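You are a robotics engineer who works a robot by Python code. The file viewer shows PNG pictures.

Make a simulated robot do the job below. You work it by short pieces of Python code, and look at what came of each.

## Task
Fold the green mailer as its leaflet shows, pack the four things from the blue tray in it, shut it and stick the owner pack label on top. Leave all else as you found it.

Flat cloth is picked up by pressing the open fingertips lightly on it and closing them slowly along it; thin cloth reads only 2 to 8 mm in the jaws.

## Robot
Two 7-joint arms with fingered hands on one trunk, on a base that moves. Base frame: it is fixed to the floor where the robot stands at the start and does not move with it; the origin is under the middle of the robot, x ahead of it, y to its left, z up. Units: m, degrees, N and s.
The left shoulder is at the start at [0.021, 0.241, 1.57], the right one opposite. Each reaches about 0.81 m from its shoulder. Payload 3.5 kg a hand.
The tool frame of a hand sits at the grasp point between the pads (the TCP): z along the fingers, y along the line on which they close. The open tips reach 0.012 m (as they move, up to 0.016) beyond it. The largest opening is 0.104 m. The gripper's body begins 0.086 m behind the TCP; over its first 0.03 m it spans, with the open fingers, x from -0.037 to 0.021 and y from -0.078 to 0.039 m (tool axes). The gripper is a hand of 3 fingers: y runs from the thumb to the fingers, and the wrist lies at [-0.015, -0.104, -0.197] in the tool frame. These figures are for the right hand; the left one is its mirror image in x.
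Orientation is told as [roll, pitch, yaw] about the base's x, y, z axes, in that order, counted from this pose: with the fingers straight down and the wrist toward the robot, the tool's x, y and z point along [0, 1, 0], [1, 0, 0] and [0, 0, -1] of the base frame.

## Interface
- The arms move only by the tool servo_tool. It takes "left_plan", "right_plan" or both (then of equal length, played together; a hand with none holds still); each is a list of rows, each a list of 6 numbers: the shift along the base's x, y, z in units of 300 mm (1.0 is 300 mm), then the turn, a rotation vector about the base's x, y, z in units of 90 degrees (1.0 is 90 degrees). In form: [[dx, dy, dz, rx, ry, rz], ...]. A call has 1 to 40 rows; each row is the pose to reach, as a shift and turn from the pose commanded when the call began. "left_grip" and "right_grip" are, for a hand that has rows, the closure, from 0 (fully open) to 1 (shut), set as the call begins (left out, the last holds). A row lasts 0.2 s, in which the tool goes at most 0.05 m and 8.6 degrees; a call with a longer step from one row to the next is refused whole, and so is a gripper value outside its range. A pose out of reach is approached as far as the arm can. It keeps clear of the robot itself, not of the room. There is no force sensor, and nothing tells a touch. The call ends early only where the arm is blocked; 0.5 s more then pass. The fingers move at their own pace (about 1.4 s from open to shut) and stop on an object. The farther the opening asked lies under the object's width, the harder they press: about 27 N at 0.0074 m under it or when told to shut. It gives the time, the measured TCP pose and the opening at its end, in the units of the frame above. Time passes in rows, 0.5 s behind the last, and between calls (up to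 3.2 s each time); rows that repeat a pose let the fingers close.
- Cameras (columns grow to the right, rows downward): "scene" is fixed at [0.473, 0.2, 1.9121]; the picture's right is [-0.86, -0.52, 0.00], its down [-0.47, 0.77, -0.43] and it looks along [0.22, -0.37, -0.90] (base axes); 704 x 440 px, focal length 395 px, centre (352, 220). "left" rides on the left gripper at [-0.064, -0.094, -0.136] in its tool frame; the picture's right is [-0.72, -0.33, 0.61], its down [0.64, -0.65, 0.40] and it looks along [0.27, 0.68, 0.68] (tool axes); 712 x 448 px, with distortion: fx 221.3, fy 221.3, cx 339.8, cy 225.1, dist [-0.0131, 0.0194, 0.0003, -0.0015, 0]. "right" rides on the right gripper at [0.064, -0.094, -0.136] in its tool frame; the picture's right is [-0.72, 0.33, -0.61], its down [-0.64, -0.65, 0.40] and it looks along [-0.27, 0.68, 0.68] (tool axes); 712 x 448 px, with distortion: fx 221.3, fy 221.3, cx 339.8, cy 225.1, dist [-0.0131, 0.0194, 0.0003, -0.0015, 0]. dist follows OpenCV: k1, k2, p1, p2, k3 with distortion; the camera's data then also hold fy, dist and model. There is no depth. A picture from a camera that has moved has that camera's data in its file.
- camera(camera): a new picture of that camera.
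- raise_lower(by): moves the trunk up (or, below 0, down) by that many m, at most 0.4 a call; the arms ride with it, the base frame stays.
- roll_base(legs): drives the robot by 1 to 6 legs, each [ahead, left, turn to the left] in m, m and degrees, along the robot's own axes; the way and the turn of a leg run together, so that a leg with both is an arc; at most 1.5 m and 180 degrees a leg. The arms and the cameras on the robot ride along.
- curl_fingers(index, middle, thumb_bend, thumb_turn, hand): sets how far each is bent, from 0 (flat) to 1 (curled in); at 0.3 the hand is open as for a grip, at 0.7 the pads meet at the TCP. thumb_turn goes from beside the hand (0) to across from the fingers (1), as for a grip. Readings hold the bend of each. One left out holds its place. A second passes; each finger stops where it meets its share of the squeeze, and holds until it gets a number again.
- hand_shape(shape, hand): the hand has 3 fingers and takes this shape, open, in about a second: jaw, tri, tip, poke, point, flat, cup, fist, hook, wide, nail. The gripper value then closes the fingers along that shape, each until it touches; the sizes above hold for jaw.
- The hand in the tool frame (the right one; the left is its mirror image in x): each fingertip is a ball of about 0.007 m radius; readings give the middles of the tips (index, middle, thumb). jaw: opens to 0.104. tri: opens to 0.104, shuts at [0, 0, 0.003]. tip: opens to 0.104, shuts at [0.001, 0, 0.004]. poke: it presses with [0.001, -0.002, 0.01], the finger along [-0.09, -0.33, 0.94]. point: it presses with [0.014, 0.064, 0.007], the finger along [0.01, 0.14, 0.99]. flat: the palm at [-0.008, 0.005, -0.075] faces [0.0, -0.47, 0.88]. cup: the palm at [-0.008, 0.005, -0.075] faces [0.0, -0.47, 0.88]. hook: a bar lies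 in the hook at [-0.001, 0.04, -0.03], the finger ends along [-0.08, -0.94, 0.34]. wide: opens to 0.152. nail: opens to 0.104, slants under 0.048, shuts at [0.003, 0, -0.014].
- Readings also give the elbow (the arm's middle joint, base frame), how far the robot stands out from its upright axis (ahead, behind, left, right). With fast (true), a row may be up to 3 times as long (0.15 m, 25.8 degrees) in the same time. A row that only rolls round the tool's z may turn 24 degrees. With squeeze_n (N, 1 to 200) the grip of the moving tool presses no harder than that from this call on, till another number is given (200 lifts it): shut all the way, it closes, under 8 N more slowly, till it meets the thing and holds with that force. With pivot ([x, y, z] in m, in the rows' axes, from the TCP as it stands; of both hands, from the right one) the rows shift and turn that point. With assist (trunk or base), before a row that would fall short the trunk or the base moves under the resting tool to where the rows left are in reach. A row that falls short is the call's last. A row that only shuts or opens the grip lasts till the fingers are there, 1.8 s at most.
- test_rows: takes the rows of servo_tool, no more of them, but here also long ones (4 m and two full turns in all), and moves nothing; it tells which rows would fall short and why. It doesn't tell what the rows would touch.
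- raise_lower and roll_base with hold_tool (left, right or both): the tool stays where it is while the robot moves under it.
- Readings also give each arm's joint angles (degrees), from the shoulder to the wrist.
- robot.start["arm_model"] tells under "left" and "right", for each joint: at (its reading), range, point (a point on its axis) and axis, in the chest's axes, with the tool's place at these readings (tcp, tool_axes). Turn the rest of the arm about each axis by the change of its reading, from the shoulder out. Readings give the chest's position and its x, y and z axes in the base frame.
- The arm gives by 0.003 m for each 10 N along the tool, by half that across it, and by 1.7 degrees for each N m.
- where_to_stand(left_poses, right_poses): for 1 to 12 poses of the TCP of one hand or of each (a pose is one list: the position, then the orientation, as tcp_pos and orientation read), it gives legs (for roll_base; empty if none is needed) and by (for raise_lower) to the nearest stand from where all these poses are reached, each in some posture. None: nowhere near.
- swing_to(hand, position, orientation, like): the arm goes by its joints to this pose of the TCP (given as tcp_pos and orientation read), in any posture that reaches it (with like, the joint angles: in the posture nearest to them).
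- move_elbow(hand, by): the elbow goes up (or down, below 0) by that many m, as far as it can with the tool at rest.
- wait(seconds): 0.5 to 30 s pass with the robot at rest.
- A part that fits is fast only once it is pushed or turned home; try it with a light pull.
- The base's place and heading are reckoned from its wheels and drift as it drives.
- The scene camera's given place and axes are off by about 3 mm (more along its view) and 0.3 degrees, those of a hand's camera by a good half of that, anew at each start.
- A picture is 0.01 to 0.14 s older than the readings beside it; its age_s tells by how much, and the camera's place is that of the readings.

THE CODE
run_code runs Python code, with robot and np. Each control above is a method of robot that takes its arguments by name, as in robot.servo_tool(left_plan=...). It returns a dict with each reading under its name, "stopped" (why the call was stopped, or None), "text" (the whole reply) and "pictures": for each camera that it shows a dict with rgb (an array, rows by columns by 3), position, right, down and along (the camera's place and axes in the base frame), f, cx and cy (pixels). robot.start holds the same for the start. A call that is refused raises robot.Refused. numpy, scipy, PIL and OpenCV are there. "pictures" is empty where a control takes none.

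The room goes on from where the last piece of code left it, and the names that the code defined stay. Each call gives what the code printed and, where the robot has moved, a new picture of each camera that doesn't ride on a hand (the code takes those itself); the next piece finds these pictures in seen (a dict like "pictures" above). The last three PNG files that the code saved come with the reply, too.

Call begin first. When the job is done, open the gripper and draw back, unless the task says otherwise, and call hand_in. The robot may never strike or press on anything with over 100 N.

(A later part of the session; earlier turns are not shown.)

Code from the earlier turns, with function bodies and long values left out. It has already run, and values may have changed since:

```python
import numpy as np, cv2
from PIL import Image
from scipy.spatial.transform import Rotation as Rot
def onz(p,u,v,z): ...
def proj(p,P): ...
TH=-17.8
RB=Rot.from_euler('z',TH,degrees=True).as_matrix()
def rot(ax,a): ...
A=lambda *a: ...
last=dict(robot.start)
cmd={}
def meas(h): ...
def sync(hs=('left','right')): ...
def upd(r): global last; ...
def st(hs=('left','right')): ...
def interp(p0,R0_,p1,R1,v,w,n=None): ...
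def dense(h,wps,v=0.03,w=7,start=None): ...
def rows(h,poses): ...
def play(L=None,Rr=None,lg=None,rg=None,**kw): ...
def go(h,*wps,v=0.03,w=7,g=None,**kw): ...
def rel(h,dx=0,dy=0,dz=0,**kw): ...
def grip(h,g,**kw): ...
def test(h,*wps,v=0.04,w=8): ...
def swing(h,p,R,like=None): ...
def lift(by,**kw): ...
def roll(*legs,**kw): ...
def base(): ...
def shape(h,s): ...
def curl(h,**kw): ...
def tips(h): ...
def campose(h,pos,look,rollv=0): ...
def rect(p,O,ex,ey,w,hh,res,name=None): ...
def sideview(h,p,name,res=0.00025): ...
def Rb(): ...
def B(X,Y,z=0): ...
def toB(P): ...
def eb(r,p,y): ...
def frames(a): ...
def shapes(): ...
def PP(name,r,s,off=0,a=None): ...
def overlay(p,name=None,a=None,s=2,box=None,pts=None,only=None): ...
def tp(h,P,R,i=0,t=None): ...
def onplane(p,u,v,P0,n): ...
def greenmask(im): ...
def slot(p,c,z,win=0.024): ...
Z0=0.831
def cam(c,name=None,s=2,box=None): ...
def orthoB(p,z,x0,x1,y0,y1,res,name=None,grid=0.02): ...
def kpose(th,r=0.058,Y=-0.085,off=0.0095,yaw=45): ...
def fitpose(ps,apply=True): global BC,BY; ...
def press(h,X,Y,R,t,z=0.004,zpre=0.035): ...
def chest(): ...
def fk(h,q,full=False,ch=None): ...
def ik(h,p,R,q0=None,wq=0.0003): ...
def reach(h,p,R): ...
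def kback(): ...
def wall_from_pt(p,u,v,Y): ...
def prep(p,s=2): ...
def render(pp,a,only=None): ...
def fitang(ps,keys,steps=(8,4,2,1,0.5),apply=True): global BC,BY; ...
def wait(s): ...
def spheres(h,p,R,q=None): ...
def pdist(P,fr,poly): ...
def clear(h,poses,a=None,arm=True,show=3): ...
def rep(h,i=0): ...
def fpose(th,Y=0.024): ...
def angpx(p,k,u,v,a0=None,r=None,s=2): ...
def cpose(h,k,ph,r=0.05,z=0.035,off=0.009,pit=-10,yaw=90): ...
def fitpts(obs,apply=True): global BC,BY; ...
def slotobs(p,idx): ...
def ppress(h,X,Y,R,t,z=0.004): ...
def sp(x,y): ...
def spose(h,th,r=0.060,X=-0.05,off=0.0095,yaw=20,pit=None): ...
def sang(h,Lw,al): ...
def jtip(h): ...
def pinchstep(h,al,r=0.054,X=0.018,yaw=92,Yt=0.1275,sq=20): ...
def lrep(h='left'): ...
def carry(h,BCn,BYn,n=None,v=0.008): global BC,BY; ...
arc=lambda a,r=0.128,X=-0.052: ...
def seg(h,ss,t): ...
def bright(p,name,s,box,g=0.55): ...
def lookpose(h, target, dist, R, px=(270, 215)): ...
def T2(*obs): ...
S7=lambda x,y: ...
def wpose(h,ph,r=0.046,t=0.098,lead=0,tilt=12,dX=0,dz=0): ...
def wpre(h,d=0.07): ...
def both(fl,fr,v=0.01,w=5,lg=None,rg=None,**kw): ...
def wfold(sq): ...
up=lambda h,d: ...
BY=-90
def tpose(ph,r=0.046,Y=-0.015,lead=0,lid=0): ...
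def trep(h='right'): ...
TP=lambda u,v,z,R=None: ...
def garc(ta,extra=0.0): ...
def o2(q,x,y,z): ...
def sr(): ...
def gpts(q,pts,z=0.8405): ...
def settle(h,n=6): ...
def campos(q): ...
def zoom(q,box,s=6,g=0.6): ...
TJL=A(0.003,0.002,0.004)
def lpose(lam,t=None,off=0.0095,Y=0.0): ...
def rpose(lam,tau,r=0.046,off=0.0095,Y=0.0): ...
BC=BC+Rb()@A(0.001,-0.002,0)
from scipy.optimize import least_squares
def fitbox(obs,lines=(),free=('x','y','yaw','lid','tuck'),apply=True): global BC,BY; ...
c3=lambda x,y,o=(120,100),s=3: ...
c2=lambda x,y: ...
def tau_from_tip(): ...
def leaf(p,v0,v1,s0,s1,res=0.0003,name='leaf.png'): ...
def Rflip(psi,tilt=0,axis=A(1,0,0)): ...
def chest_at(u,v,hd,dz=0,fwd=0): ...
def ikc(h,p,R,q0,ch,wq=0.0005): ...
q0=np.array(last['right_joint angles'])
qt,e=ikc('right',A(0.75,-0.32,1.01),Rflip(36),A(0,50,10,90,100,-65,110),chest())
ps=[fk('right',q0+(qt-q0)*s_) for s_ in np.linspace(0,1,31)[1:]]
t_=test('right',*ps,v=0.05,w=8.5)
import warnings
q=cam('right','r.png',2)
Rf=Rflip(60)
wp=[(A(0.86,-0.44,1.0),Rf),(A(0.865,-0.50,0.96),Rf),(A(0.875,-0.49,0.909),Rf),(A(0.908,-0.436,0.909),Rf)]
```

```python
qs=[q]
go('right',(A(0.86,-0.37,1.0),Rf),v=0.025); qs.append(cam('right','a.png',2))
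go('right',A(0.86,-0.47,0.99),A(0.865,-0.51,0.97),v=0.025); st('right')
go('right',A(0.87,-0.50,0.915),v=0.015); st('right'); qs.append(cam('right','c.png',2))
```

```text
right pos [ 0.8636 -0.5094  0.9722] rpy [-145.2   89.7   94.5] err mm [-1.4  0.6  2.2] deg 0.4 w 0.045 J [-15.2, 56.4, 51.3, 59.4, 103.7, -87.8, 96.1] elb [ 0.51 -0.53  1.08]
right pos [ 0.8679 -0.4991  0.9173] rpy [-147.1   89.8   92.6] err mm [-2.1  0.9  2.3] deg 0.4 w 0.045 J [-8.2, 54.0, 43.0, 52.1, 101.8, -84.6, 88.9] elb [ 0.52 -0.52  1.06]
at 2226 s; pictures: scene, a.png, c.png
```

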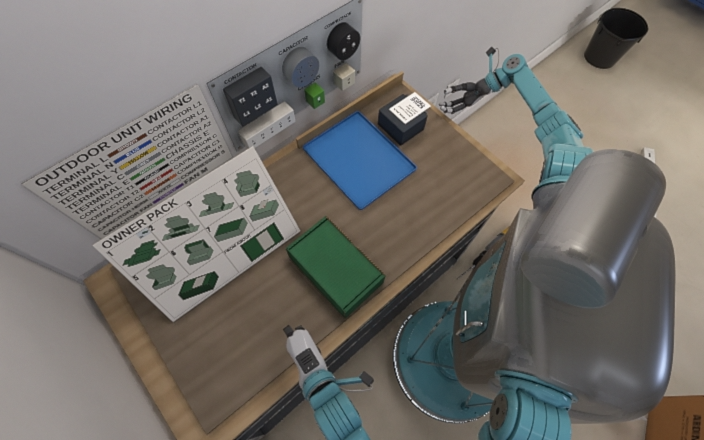

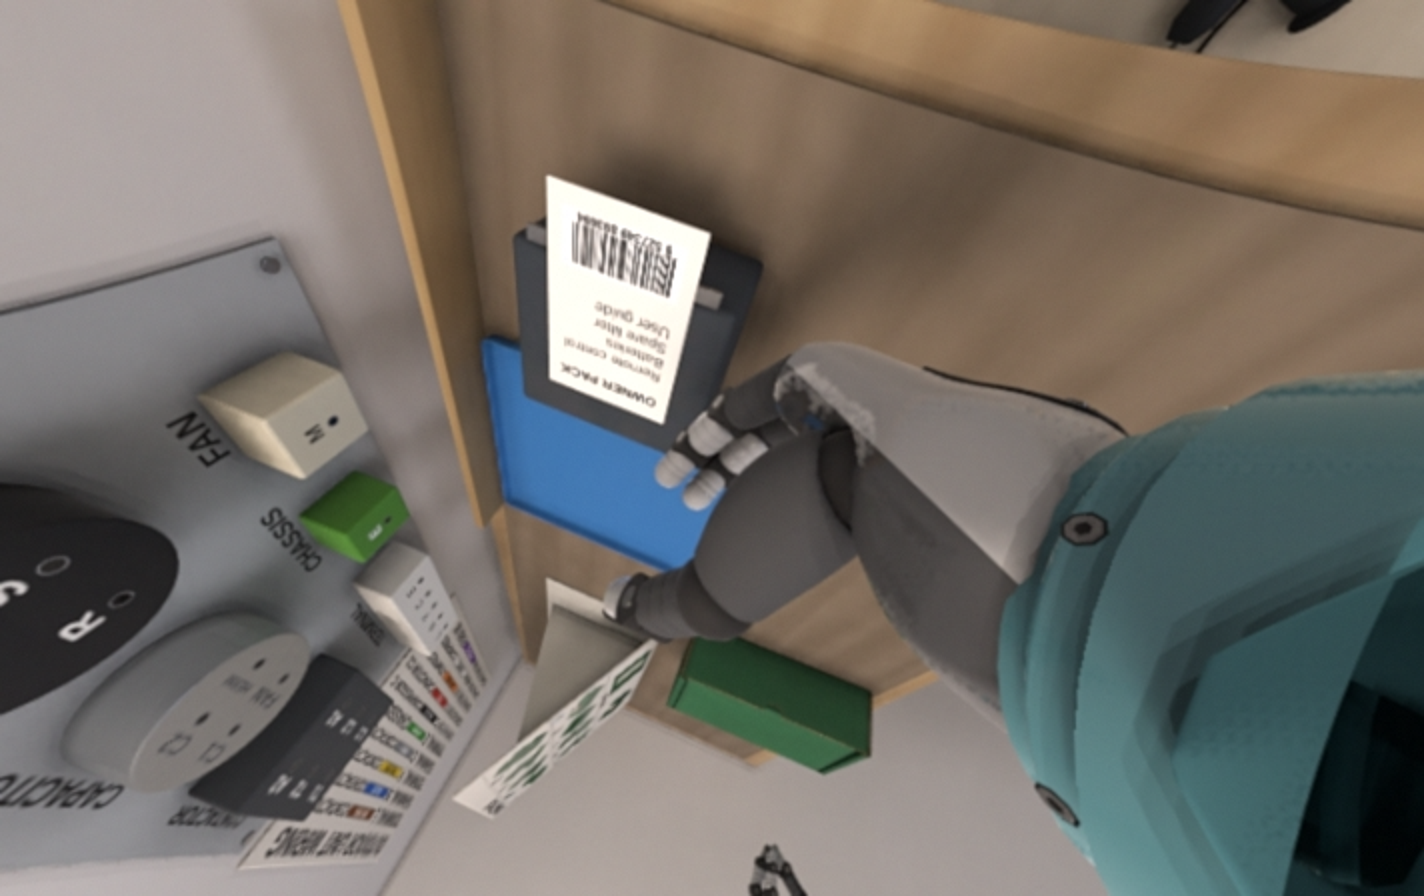

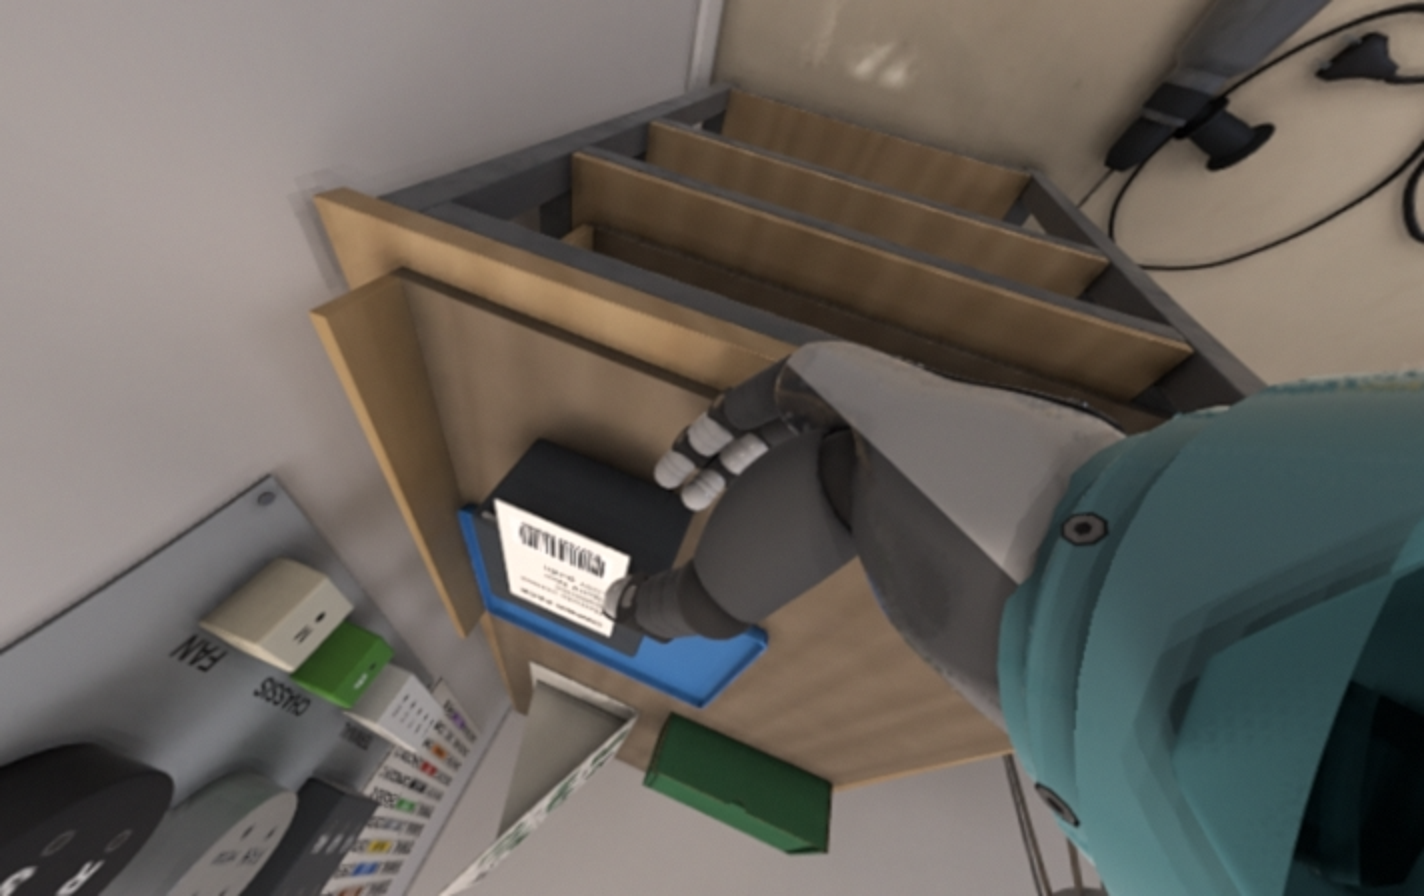

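```python
q0_,qa,qc=qs
LC={}
LC['FR']=T2((qa,547,176),(qc,494,500)); LC['NR']=T2((qa,710,233),(qc,630,556))
LC['FL']=T2((q0_,635,164),(qa,551,379),(qc,511,592)); LC['NL']=T2((q0_,807,222),(qa,662,424),(qc,611,637))
for k,v in LC.items(): print(k,v)
print('block bottom far right',T2((qc,540,439),(qa,600,203))[0],o2(qc,540,439,0.831),o2(qa,762,263,0.831))
print('plate',o2(qa,724,294,0.905),o2(qa,718,309,0.905),o2(qa,526,228,0.905))
Image.fromarray(zoom(qa,(245,75,395,235),6,1.0)).save('m.png')
```

```text
FR (array([ 0.9634, -0.4503,  0.9009]), [0.0, 0.0])
NR (array([ 0.8866, -0.4474,  0.8996]), [0.3, 0.3])
FL (array([ 0.9667, -0.3371,  0.9014]), [1.0, 1.0, 0.9])
NL (array([ 0.8898, -0.3345,  0.9021]), [1.6, 2.0, 0.9])
block bottom far right [ 0.9788 -0.418   0.826 ] [ 0.9809 -0.4232  0.831 ] [ 0.8676 -0.4145  0.831 ]
plate [ 0.8738 -0.426   0.905 ] [ 0.8748 -0.4181  0.905 ] [ 0.9735 -0.4266  0.905 ]
at 2226 s; pictures: m.png
```

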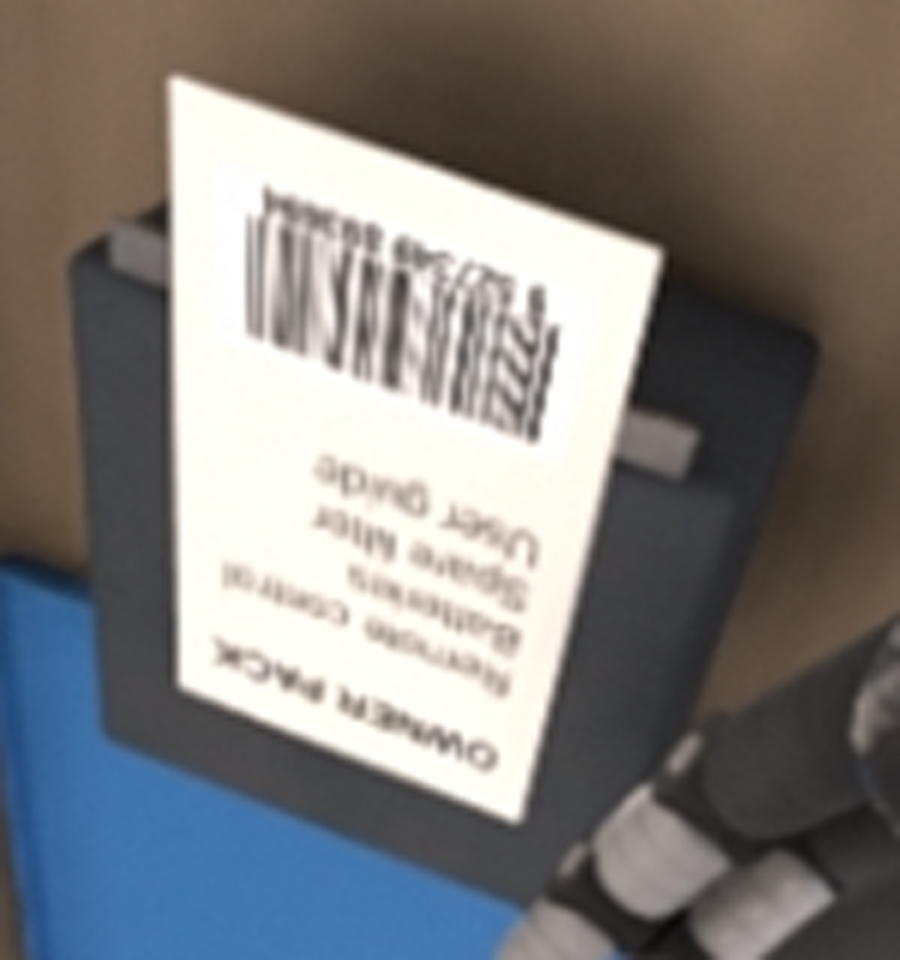

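```python
Rf=Rflip(68); TG=A(0,0,0.0035)
Pg=A(0.918,-0.4385,0.9005)
wp=[tp('right',Pg-Rf[:,2]*0.04,Rf,t=TG),tp('right',Pg,Rf,t=TG)]
print([reach('right',*w_) for w_ in wp]); t_=test('right',*wp); print(t_)
if 'every row' in t_:
    go('right',wp[0],v=0.012,g=0.74,squeeze_n=15); settle('right'); st('right')
    q1=cam('right','a.png',3,(200,170,420,380))
    go('right',wp[1],v=0.006); st('right'); print(tips('right').round(4))
    q2=cam('right','b.png',3,(200,170,420,380))
```

```text
[0.585, 0.573]
every row is in reach
right fingertips at the last pose, as now bent (base frame): [[0.744, -0.7, 0.871], [0.731, -0.689, 0.87], [0.738, -0.697, 0.933]]
right pos [ 0.8998 -0.4775  0.9025] rpy [112.1  89.8  -0.4] err mm [-1.9  1.4  2. ] deg 0.5 w 0.027 J [26.2, 59.9, 18.6, 19.8, 94.4, -91.7, 70.4] elb [ 0.6  -0.48  1.1 ]
right pos [ 0.9154 -0.4419  0.9017] rpy [103.1  89.9  -9.1] err mm [-1.3 -0.2  1.2] deg 0.2 w 0.027 J [18.4, 55.9, 22.2, 35.7, 95.9, -87.2, 80.6] elb [ 0.59 -0.48  1.07]
[[ 0.9224 -0.4403  0.8812]
 [ 0.9073 -0.4333  0.8805]
 [ 0.9171 -0.4381  0.9248]]
at 2230 s; pictures: scene, a.png, b.png
```

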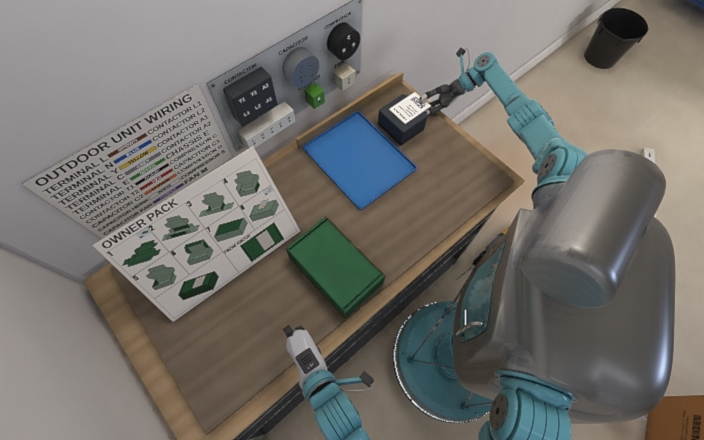

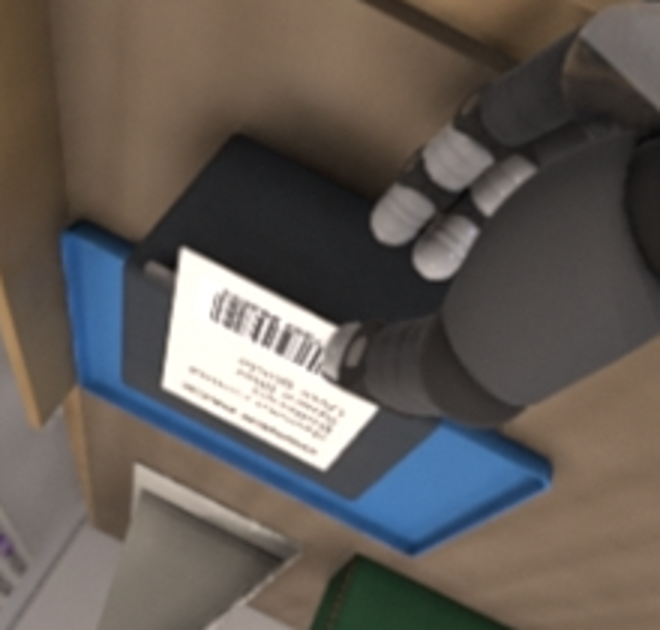

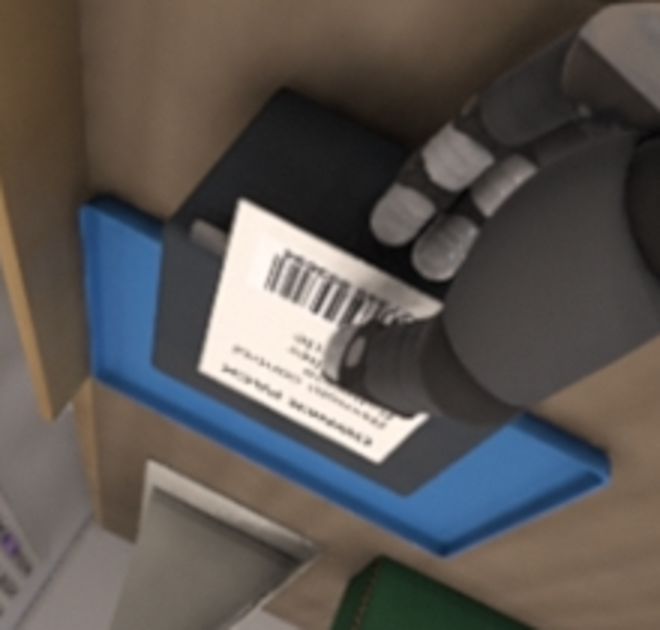

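```python
def o3(q,x,y,z,o=(200,170),s=3): return onz(q,*c3(x,y,o,s),z).round(4)
print([o3(q1,*xy,0.9005) for xy in [(182,248),(162,387),(326,470)]]); print([o3(q2,*xy,0.9005) for xy in [(240,199),(199,370),(379,463)]])
print('left elbow',(RB.T@np.array(last['left_elbow'])).round(2))
c_=dict(cmd); lift(-0.06,hold_tool='both'); base(); st()
go('right',wp[1],v=0.004); st('right')
q3=cam('right','b.png',3,(200,170,420,380))
```

```text
[array([ 0.963 , -0.4477,  0.9005]), array([ 0.9683, -0.3315,  0.9005]), array([ 0.8901, -0.33  ,  0.9005])]
[array([ 0.9624, -0.4494,  0.9005]), array([ 0.9672, -0.3323,  0.9005]), array([ 0.8892, -0.33  ,  0.9005])]
left elbow [0.13 0.37 1.04]
robot (bench) [ 0.248 -0.099] 27.5 chest [ 0.303 -0.072  1.165] [[0.9712, 0.1738, -0.163], [-0.1761, 0.9844, 0.0], [0.1604, 0.0287, 0.9866]] [-0.258, 0.496]
left pos [0.5799 0.3243 1.0004] rpy [  0.3 -30.1  -6.9] err mm [0. 0. 0.] deg 0.0 w 0.0 J [19.8, 56.1, -4.3, 132.8, 60.0, -50.8, 8.3] elb [0.15 0.4  1.  ]
right pos [ 0.9157 -0.4422  0.9015] rpy [115.9  89.8   3.6] err mm [0. 0. 0.] deg 0.0 w 0.027 J [4.5, 59.8, 32.1, 53.4, 103.8, -87.5, 92.4] elb [ 0.57 -0.51  1.02]
right pos [ 0.9164 -0.4409  0.9013] rpy [-131.    89.5  117.2] err mm [-0.3  0.9  0.8] deg 0.5 w 0.027 J [6.1, 60.1, 30.6, 51.8, 103.9, -88.3, 91.6] elb [ 0.57 -0.51  1.02]
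at 2232 s; pictures: scene, b.png
```

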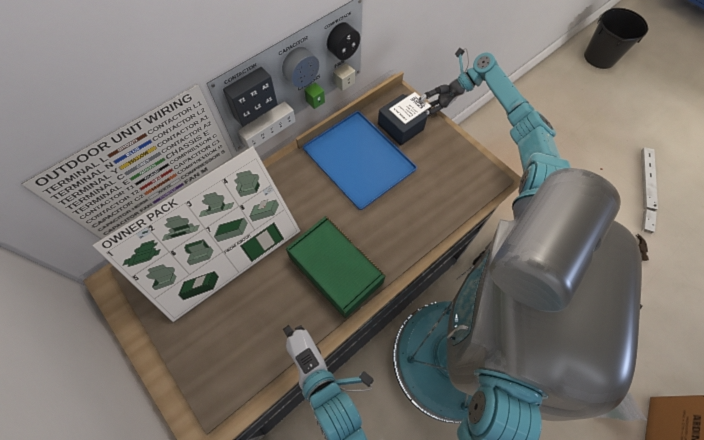

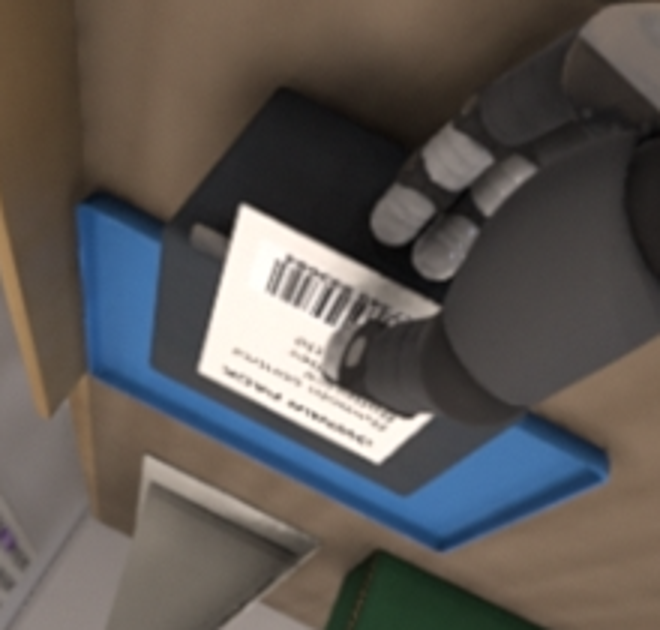

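```python
Pg=A(0.918,-0.4385,0.902)
go('right',tp('right',Pg,Rf,t=TG),v=0.004,g=0.9); settle('right'); print(tips('right').round(4))
q3=cam('right','a.png',4,(220,190,400,350))
grip('right',1.0,squeeze_n=15); settle('right'); st('right'); print(tips('right').round(4),last['right_fingertips'])
q4=cam('right','b.png',4,(220,190,400,350))
```

```text
[[ 0.9233 -0.4383  0.8878]
 [ 0.9071 -0.4317  0.8885]
 [ 0.9175 -0.4374  0.9144]]
right pos [ 0.9155 -0.4404  0.9027] rpy [-87.6  89.7 160.6] err mm [-1.2  1.3  0.7] deg 0.4 w 0.0003 J [5.7, 60.3, 30.9, 52.5, 103.9, -88.3, 92.3] elb [ 0.57 -0.51  1.02]
[[ 0.9234 -0.4408  0.9029]
 [ 0.9058 -0.4343  0.9003]
 [ 0.9156 -0.4392  0.9131]] [[0.0075, -0.0002, 0.0026], [-0.0112, 0.0025, 0.0021], [-0.0004, -0.0104, 0.0012]]
at 2237 s; pictures: scene, a.png, b.png
```

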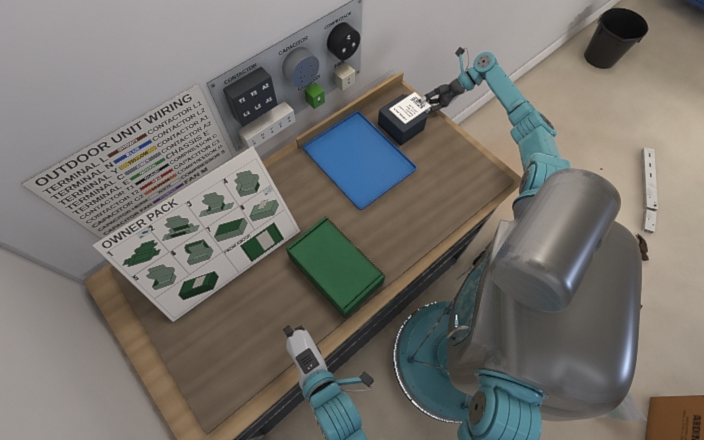

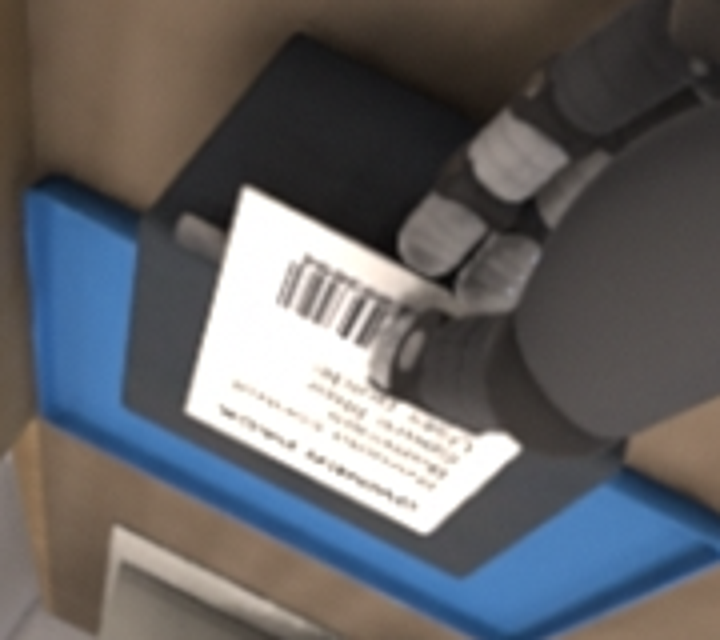

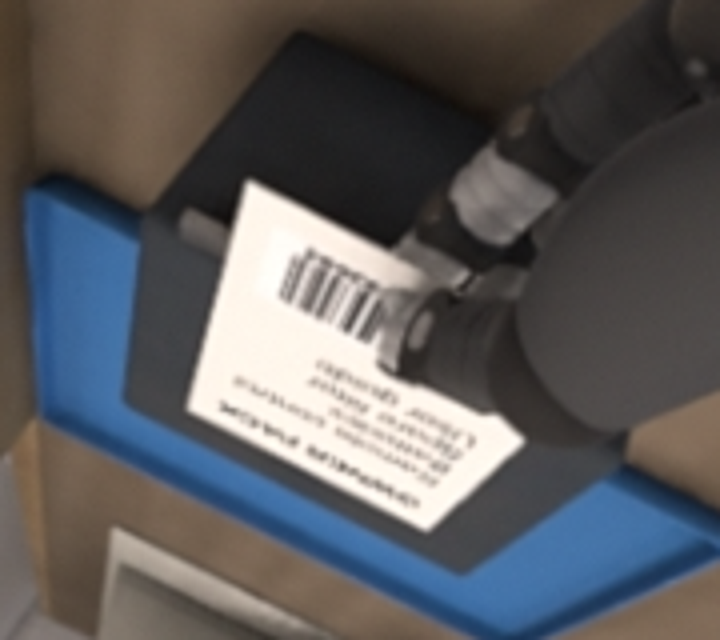

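```python
Pl0=cmd['right'][0].copy()
go('right',Pl0+A(0,-0.008,0.008),v=0.002); st('right'); print(last['right_fingertips'])
q5=cam('right','a.png',4,(220,190,400,350)); p=cam('scene','s.png',6,(370,70,470,150))
```

```text
right pos [ 0.9163 -0.4482  0.9093] rpy [-74.   89.5 174.2] err mm [-0.4  1.6 -0.7] deg 0.5 w 0.0009 J [6.2, 61.4, 31.1, 50.9, 104.1, -89.5, 91.8] elb [ 0.58 -0.51  1.03]
[[0.0075, -0.0002, 0.0026], [-0.01, 0.0032, 0.0018], [0.0013, -0.0083, 0.0015]]
at 2239 s; pictures: scene, a.png, s.png
```

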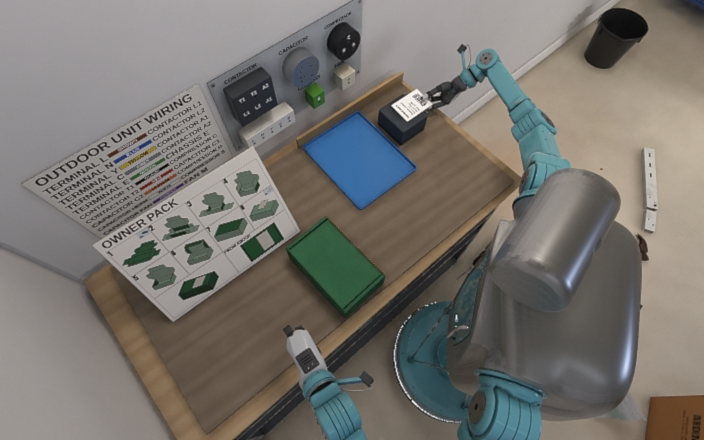

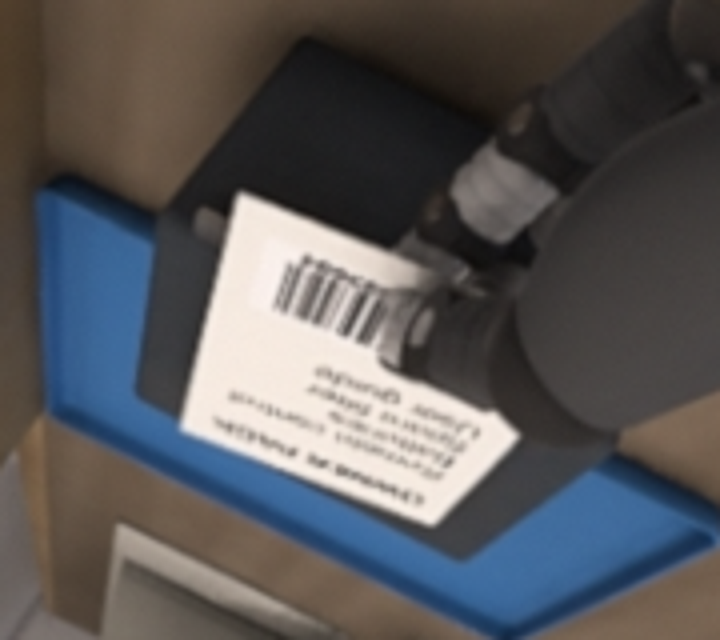

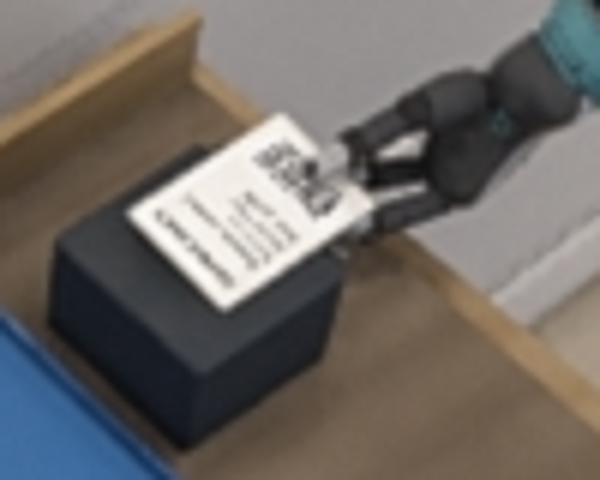

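```python
go('right',Pl0+A(0,-0.012,0.03),v=0.004); go('right',Pl0+A(-0.05,0.06,0.085),v=0.012); st('right'); print(last['right_fingertips'])
q5=cam('right','a.png',5,(230,200,390,350)); p=cam('scene','s.png',8,(360,80,450,150))
```

```text
right pos [ 0.8662 -0.381   0.9879] rpy [ -65.9   89.6 -177.8] err mm [-0.4  0.7  0.9] deg 0.4 w 0.0007 J [-12.3, 53.6, 52.7, 89.7, 102.5, -89.2, 118.8] elb [ 0.52 -0.52  1.  ]
[[0.0066, 0.0015, 0.002], [-0.0102, 0.0021, 0.0021], [0.0013, -0.0083, 0.0015]]
at 2243 s; pictures: scene, a.png, s.png
```

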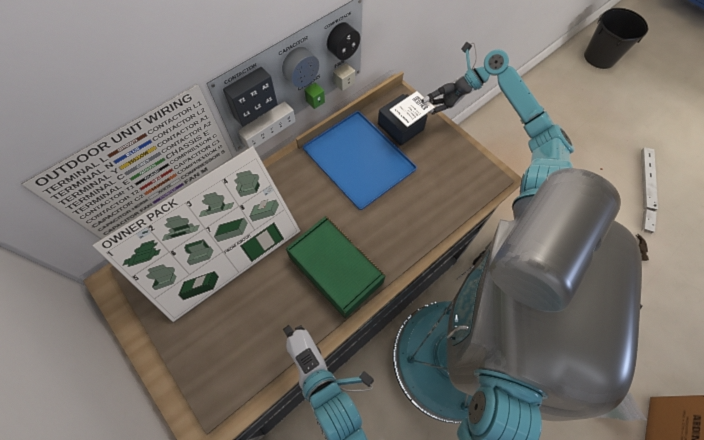

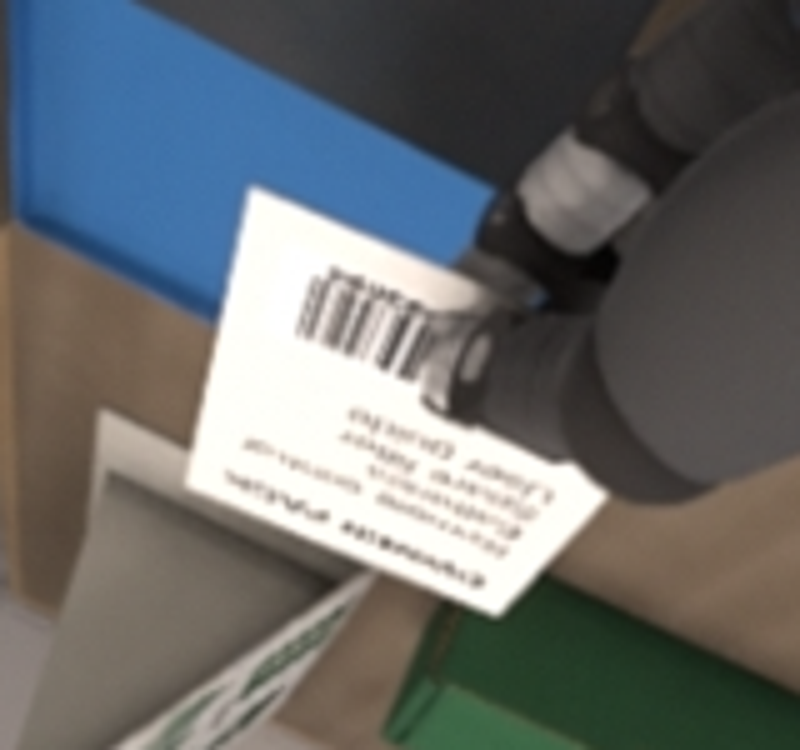

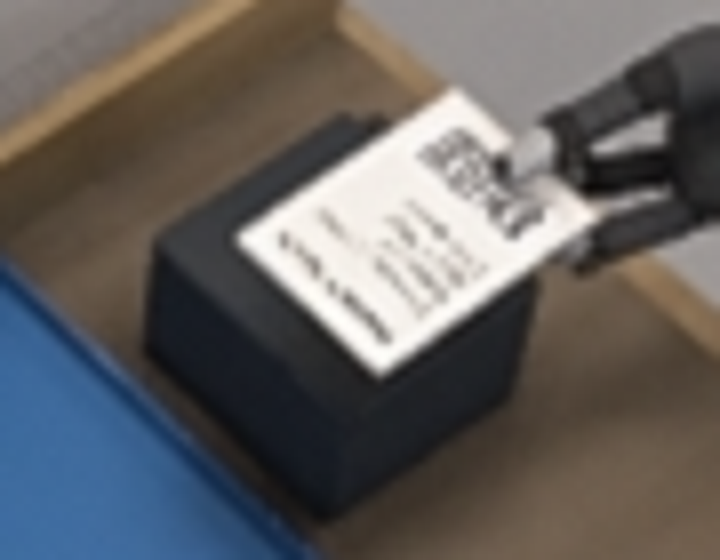

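```python
lift(0.13); base(); st()
x,y,hd=last['robot x, y, heading']; b=RB.T@A(x,y,0); hd-=TH; d=rot('z',-hd)@(A(0.215,0.06,0)-b); print(d,hd)
roll([d[0],d[1],0],[0,0,5-hd]); base(); st(); print(last['right_fingertips'])
q5=cam('right','a.png',2)
```

```text
robot (bench) [ 0.248 -0.099] 27.5 chest [ 0.273 -0.089  1.293] [[0.9821, 0.1757, -0.0684], [-0.1761, 0.9844, 0.0], [0.0673, 0.012, 0.9977]] [-0.388, 0.366]
left pos [0.5803 0.3236 1.1261] rpy [ -0. -30.  -7.] err mm [0. 0. 0.] deg 0.0 w 0.0 J [25.9, 59.8, -17.6, 125.5, 60.5, -44.9, 9.8] elb [0.13 0.4  1.15]
right pos [ 0.8666 -0.3804  1.1157] rpy [-80.6  89.5 167.6] err mm [0. 0. 0.] deg 0.0 w 0.0007 J [-4.0, 53.0, 44.8, 85.0, 96.0, -91.9, 119.5] elb [ 0.52 -0.52  1.13]
[0.04385393 0.15655251 0.        ] 27.5
robot (bench) [0.218 0.061] 5.2 chest [0.241 0.063 1.293] [[0.9731, -0.22, -0.0681], [0.2205, 0.9754, -0.0001], [0.0664, -0.0149, 0.9977]] [-0.388, 0.366]
left pos [0.6838 0.323  1.1295] rpy [  0.2 -30.  -29.7] err mm [0. 0. 0.] deg 0.0 w 0.0 J [25.9, 59.9, -17.6, 125.5, 60.6, -44.9, 9.8] elb [0.3  0.57 1.16]
right pos [ 0.6734 -0.4363  1.1168] rpy [-81.8  89.7 143.5] err mm [0. 0. 0.] deg 0.0 w 0.0012 J [-4.0, 53.1, 44.8, 85.1, 96.0, -91.9, 119.5] elb [ 0.3  -0.43  1.12]
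[[0.0066, 0.0015, 0.002], [-0.0116, 0.0013, 0.0012], [0.0013, -0.0083, 0.0015]]
at 2248 s; pictures: scene, a.png
```

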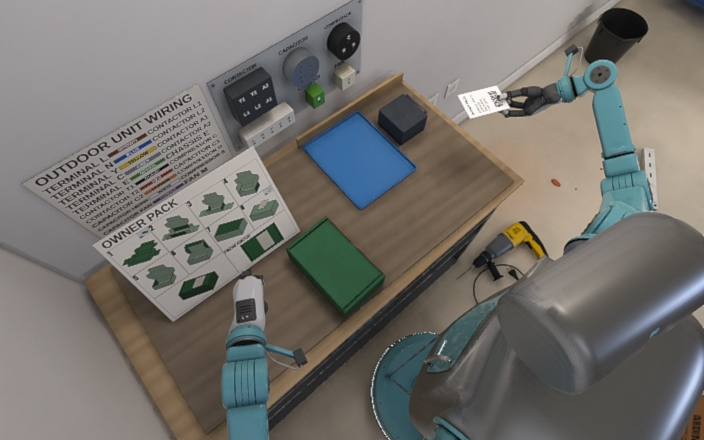

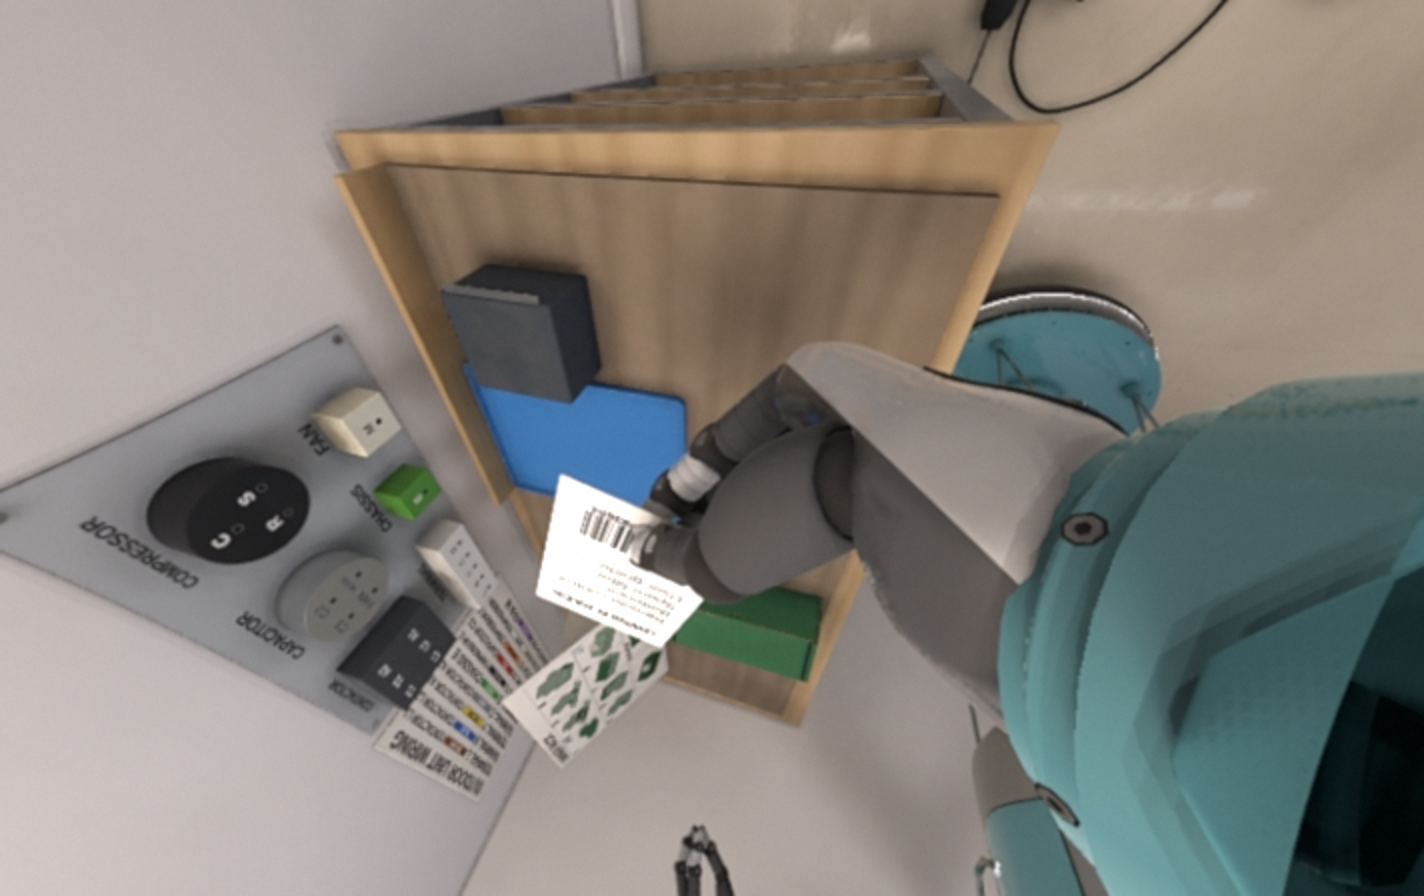

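```python
pr=(B(0.075,0.012,0.15),Rflip(72,10)); pf=(B(0.046,0.012,0.10),Rflip(72,16))
t_=test('right',(A(0.70,-0.25,1.06),Rflip(66,5)),pr,pf); print(t_)
RLp=eb(0,-25,35); pl=tp('left',B(-0.11,0.02,0.14),RLp,t=TJL); t2=test('left',pl); print(t2)
if 'every row' in t_ and 'every row' in t2:
    go('right',(A(0.70,-0.25,1.06),Rflip(66,5)),pr,v=0.02); go('left',pl,v=0.025); st()
    qr=cam('right','r.png',2); ql=cam('left','l.png',2); p=cam('scene','s.png',5,(260,180,440,330))
```

```text
every row is in reach
right fingertips at the last pose, as now bent (base frame): [[0.695, -0.13, 0.93], [0.68, -0.122, 0.928], [0.691, -0.124, 0.939]]
every row is in reach
left fingertips at the last pose, as now bent (base frame): [[0.73, 0.017, 0.971], [0.746, 0.024, 0.972], [0.735, 0.026, 0.97]]
left pos [0.6927 0.2469 0.9735] rpy [  0.2 -25.1 -53.3] err mm [ 0.1  0.8 -0.3] deg 0.3 w 0.0 J [30.5, 44.7, -37.4, 101.0, 84.3, -40.9, -38.6] elb [0.35 0.51 1.1 ]
right pos [0.6949 0.0592 0.9807] rpy [ 17.1  79.8 -90.9] err mm [-0.9 -0.7 -0.3] deg 0.3 w 0.0002 J [21.9, 19.4, -25.7, 107.8, 49.0, -76.3, 146.3] elb [ 0.4  -0.25  1.02]
at 2255 s; pictures: scene, r.png, l.png, s.png
```

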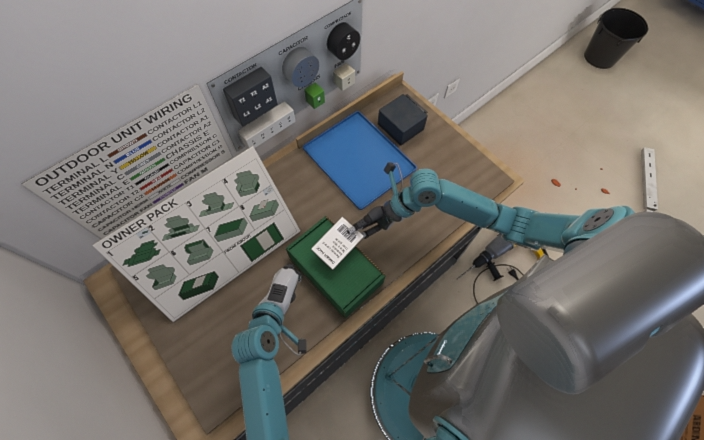

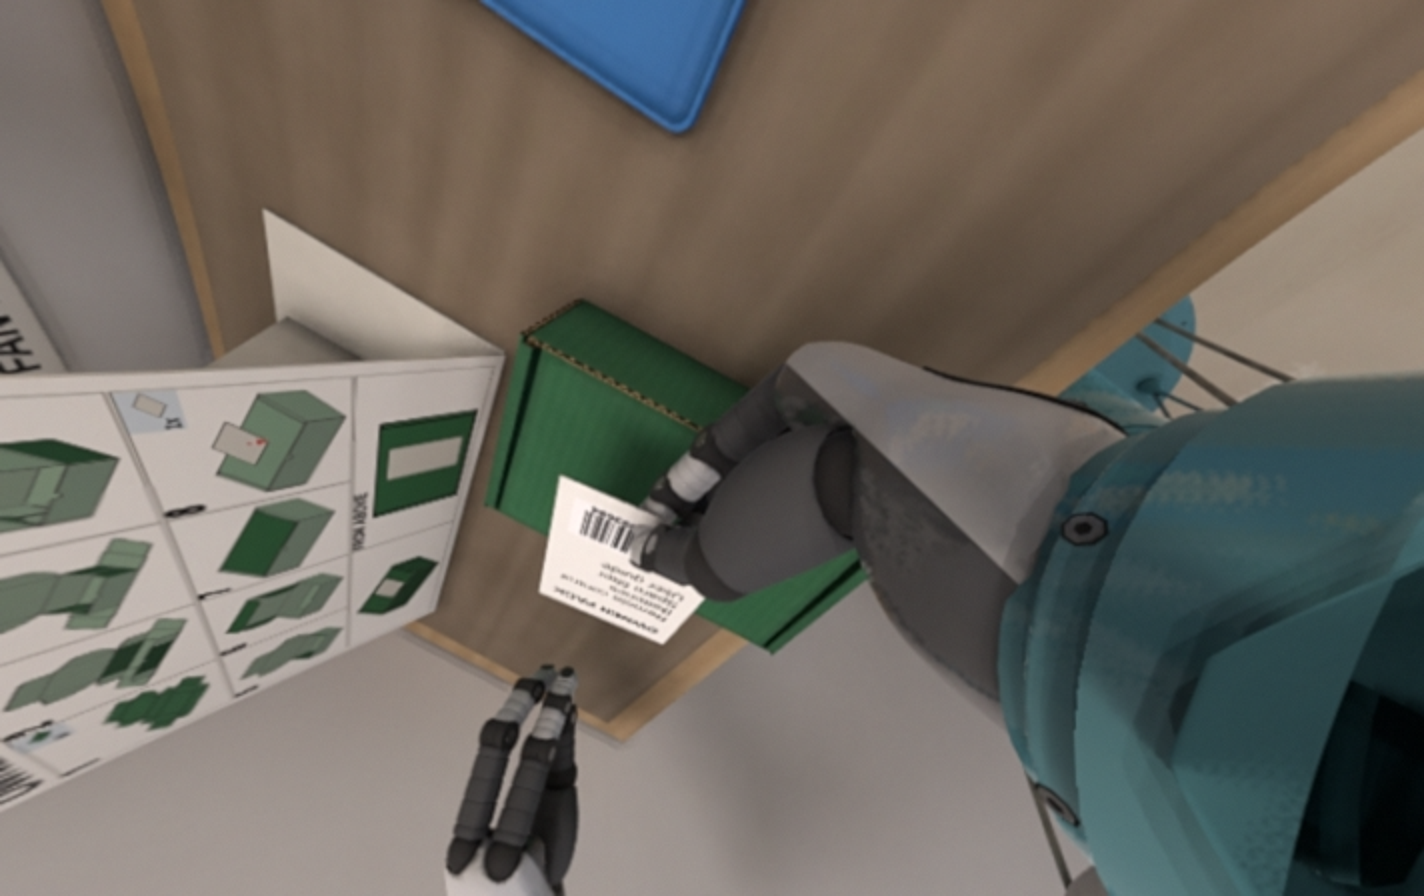

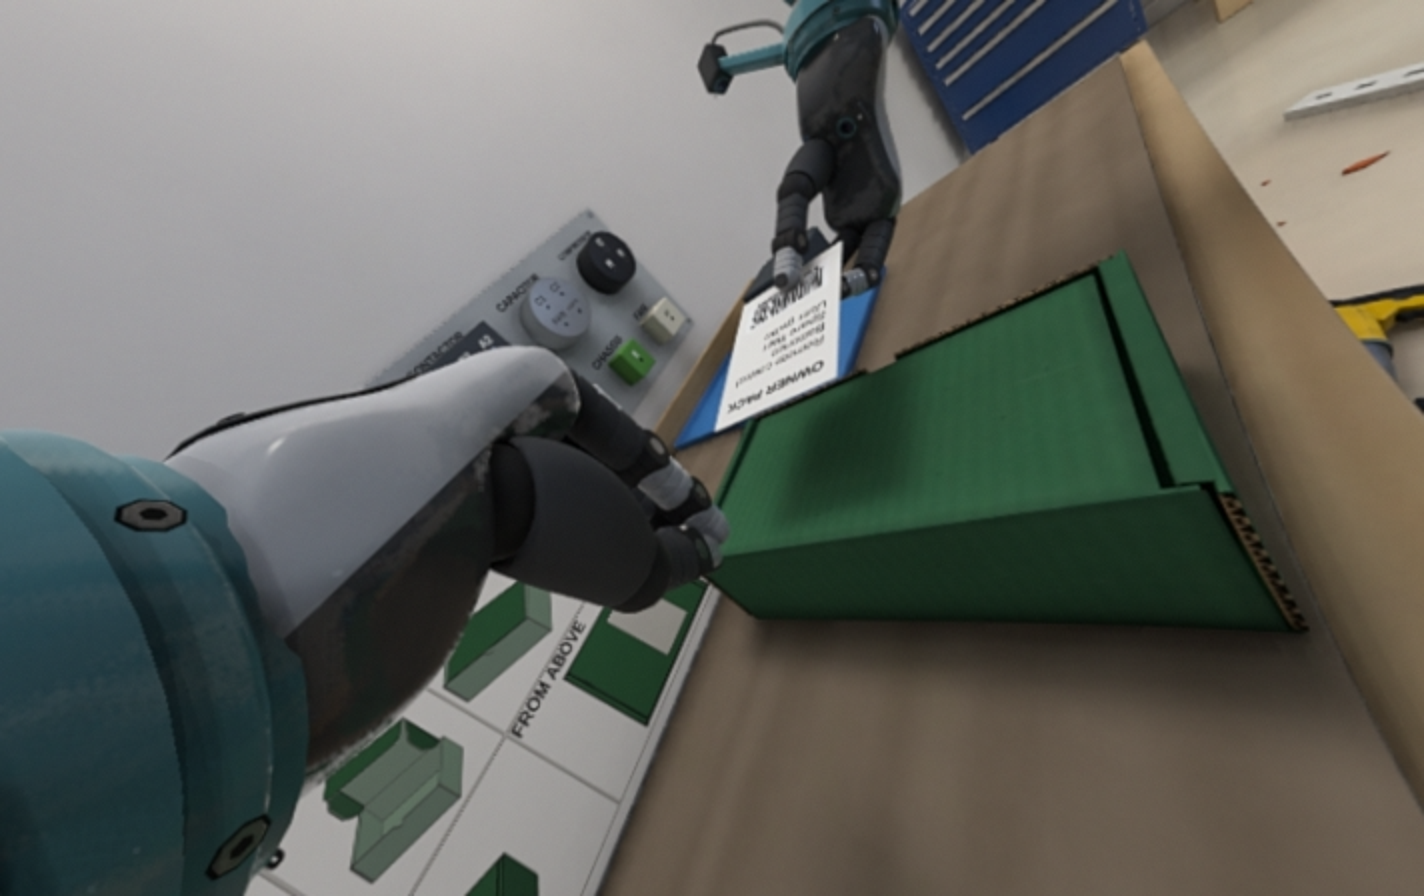

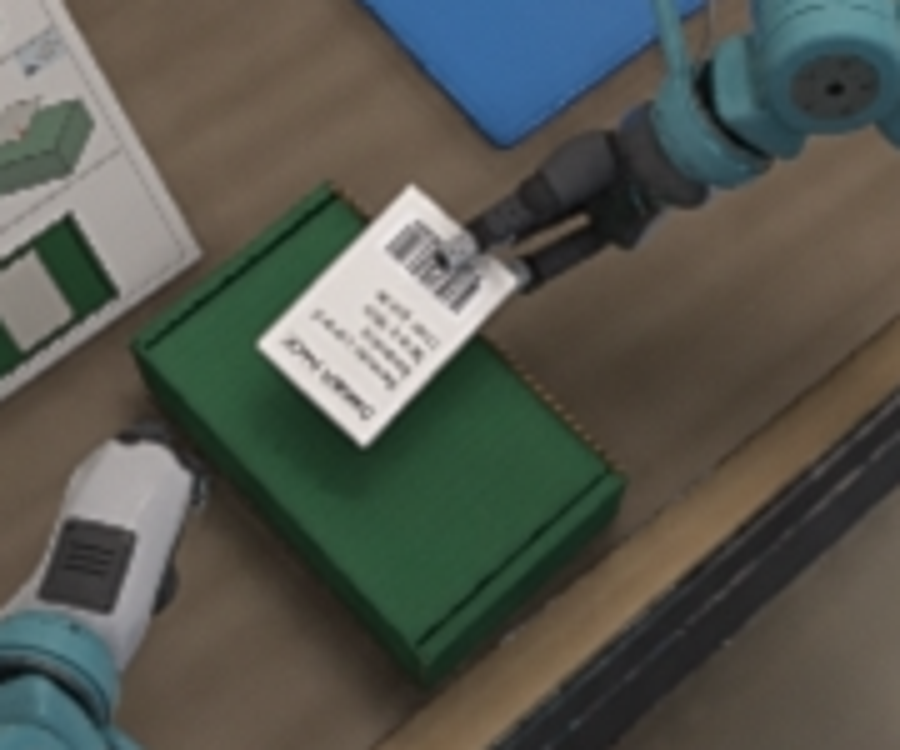

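```python
cs5=lambda x,y:(260+x/5-0.4,180+y/5-0.4)
bx,by_,bz=0.0728,0.1187,0.0745
def bundle(O,x0=None,dims=(0.112,0.0765)):
    # O: list of (camname,pic,xy,spec); spec: ('b',X,Y,z) or ('l',sx,sy)
    cams=['right','left','scene']
    def unpack(v):
        c=A(v[0],v[1],Z0+v[3]); M=rot('z',v[2]); Lc=v[4:7]; LR=Rot.from_rotvec(v[7:10]).as_matrix(); return c,M,Lc,LR
    def res(v):
        c,M,Lc,LR=unpack(v); r=[]
        for cn,pic,xy,s_ in O:
            P=c+M@(A(*s_[1:]) if s_[0]=='b' else Lc+LR@A(s_[1]*v[16]/2,s_[2]*v[17]/2,0))
            off={'right':np.zeros(3),'left':v[10:13],'scene':v[13:16]}[cn]
            r+=list((proj(pic,P-off)-np.array(xy))*(1.6 if cn=='scene' else 1))
        return np.r_[r,v[10:13]/0.003,v[13:16]/0.005,v[3]/0.004,(v[16]-dims[0])/0.001,(v[17]-dims[1])/0.001]
    v0=np.r_[BC[0],BC[1],BY,0,0.02,0.02,0.13,0,0,0,np.zeros(6),dims]
    s=least_squares(res,v0,x_scale=np.r_[.01,.01,1,.01,.01,.01,.01,.1,.1,.1,np.full(8,.01)]); v=s.x; c,M,Lc,LR=unpack(v)
    print('box',c.round(4),round(v[2],2),'label centre(box)',Lc.round(4),'rpy',Rot.from_matrix(LR).as_euler('xyz',degrees=True).round(1),'dims',v[16:].round(4),'offs',(v[10:16]*1000).round(1),'rms',np.sqrt((s.fun[:-9]**2).mean()).round(2))
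    return c,M,Lc,LR,v
O=[('right',qr,c2(521,337),('b',bx,by_,bz)),('right',qr,c2(485,505),('b',-bx,by_,bz)),('right',qr,c2(773,654),('b',-bx,-by_,bz)),('right',qr,c2(581,299),('b',bx,by_,0)),
('right',qr,c2(561,476),('l',1,1)),('right',qr,c2(539,593),('l',-1,1)),('right',qr,c2(663,643),('l',-1,-1)),
('left',ql,c2(1124,253),('b',bx,-by_,bz)),('left',ql,c2(1230,490),('b',-bx,-by_,bz)),('left',ql,c2(1308,630),('b',-bx,-by_,0)),('left',ql,c2(757,617),('b',-bx,by_,0)),
('left',ql,c2(842,242),('l',1,-1)),('left',ql,c2(836,381),('l',-1,-1)),('left',ql,c2(715,430),('l',-1,1)),('left',ql,c2(747,303),('l',1,1)),
('scene',p,cs5(328,181),('b',bx,by_,bz)),('scene',p,cs5(133,347),('b',-bx,by_,bz)),('scene',p,cs5(626,480),('b',bx,-by_,bz)),('scene',p,cs5(421,672),('b',-bx,-by_,bz)),
('scene',p,cs5(412,183),('l',1,1)),('scene',p,cs5(521,278),('l',1,-1)),('scene',p,cs5(365,447),('l',-1,-1)),('scene',p,cs5(257,343),('l',-1,1))]
cB,MB,Lc,LR,vv=bundle(O); print(BC,BY)
```

```text
box [0.684  0.1298 0.8278] -88.6 label centre(box) [0.0262 0.0145 0.1455] rpy [  3.8 -10.4   2.4] dims [0.1139 0.0756] offs [ 0.4  1.7 -2.   4.7 -4.5 -4.3] rms 0.92
[0.68111383 0.13439123 0.        ] -87.93329012652559
at 2255 s; pictures: none, as the robot has not moved
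```

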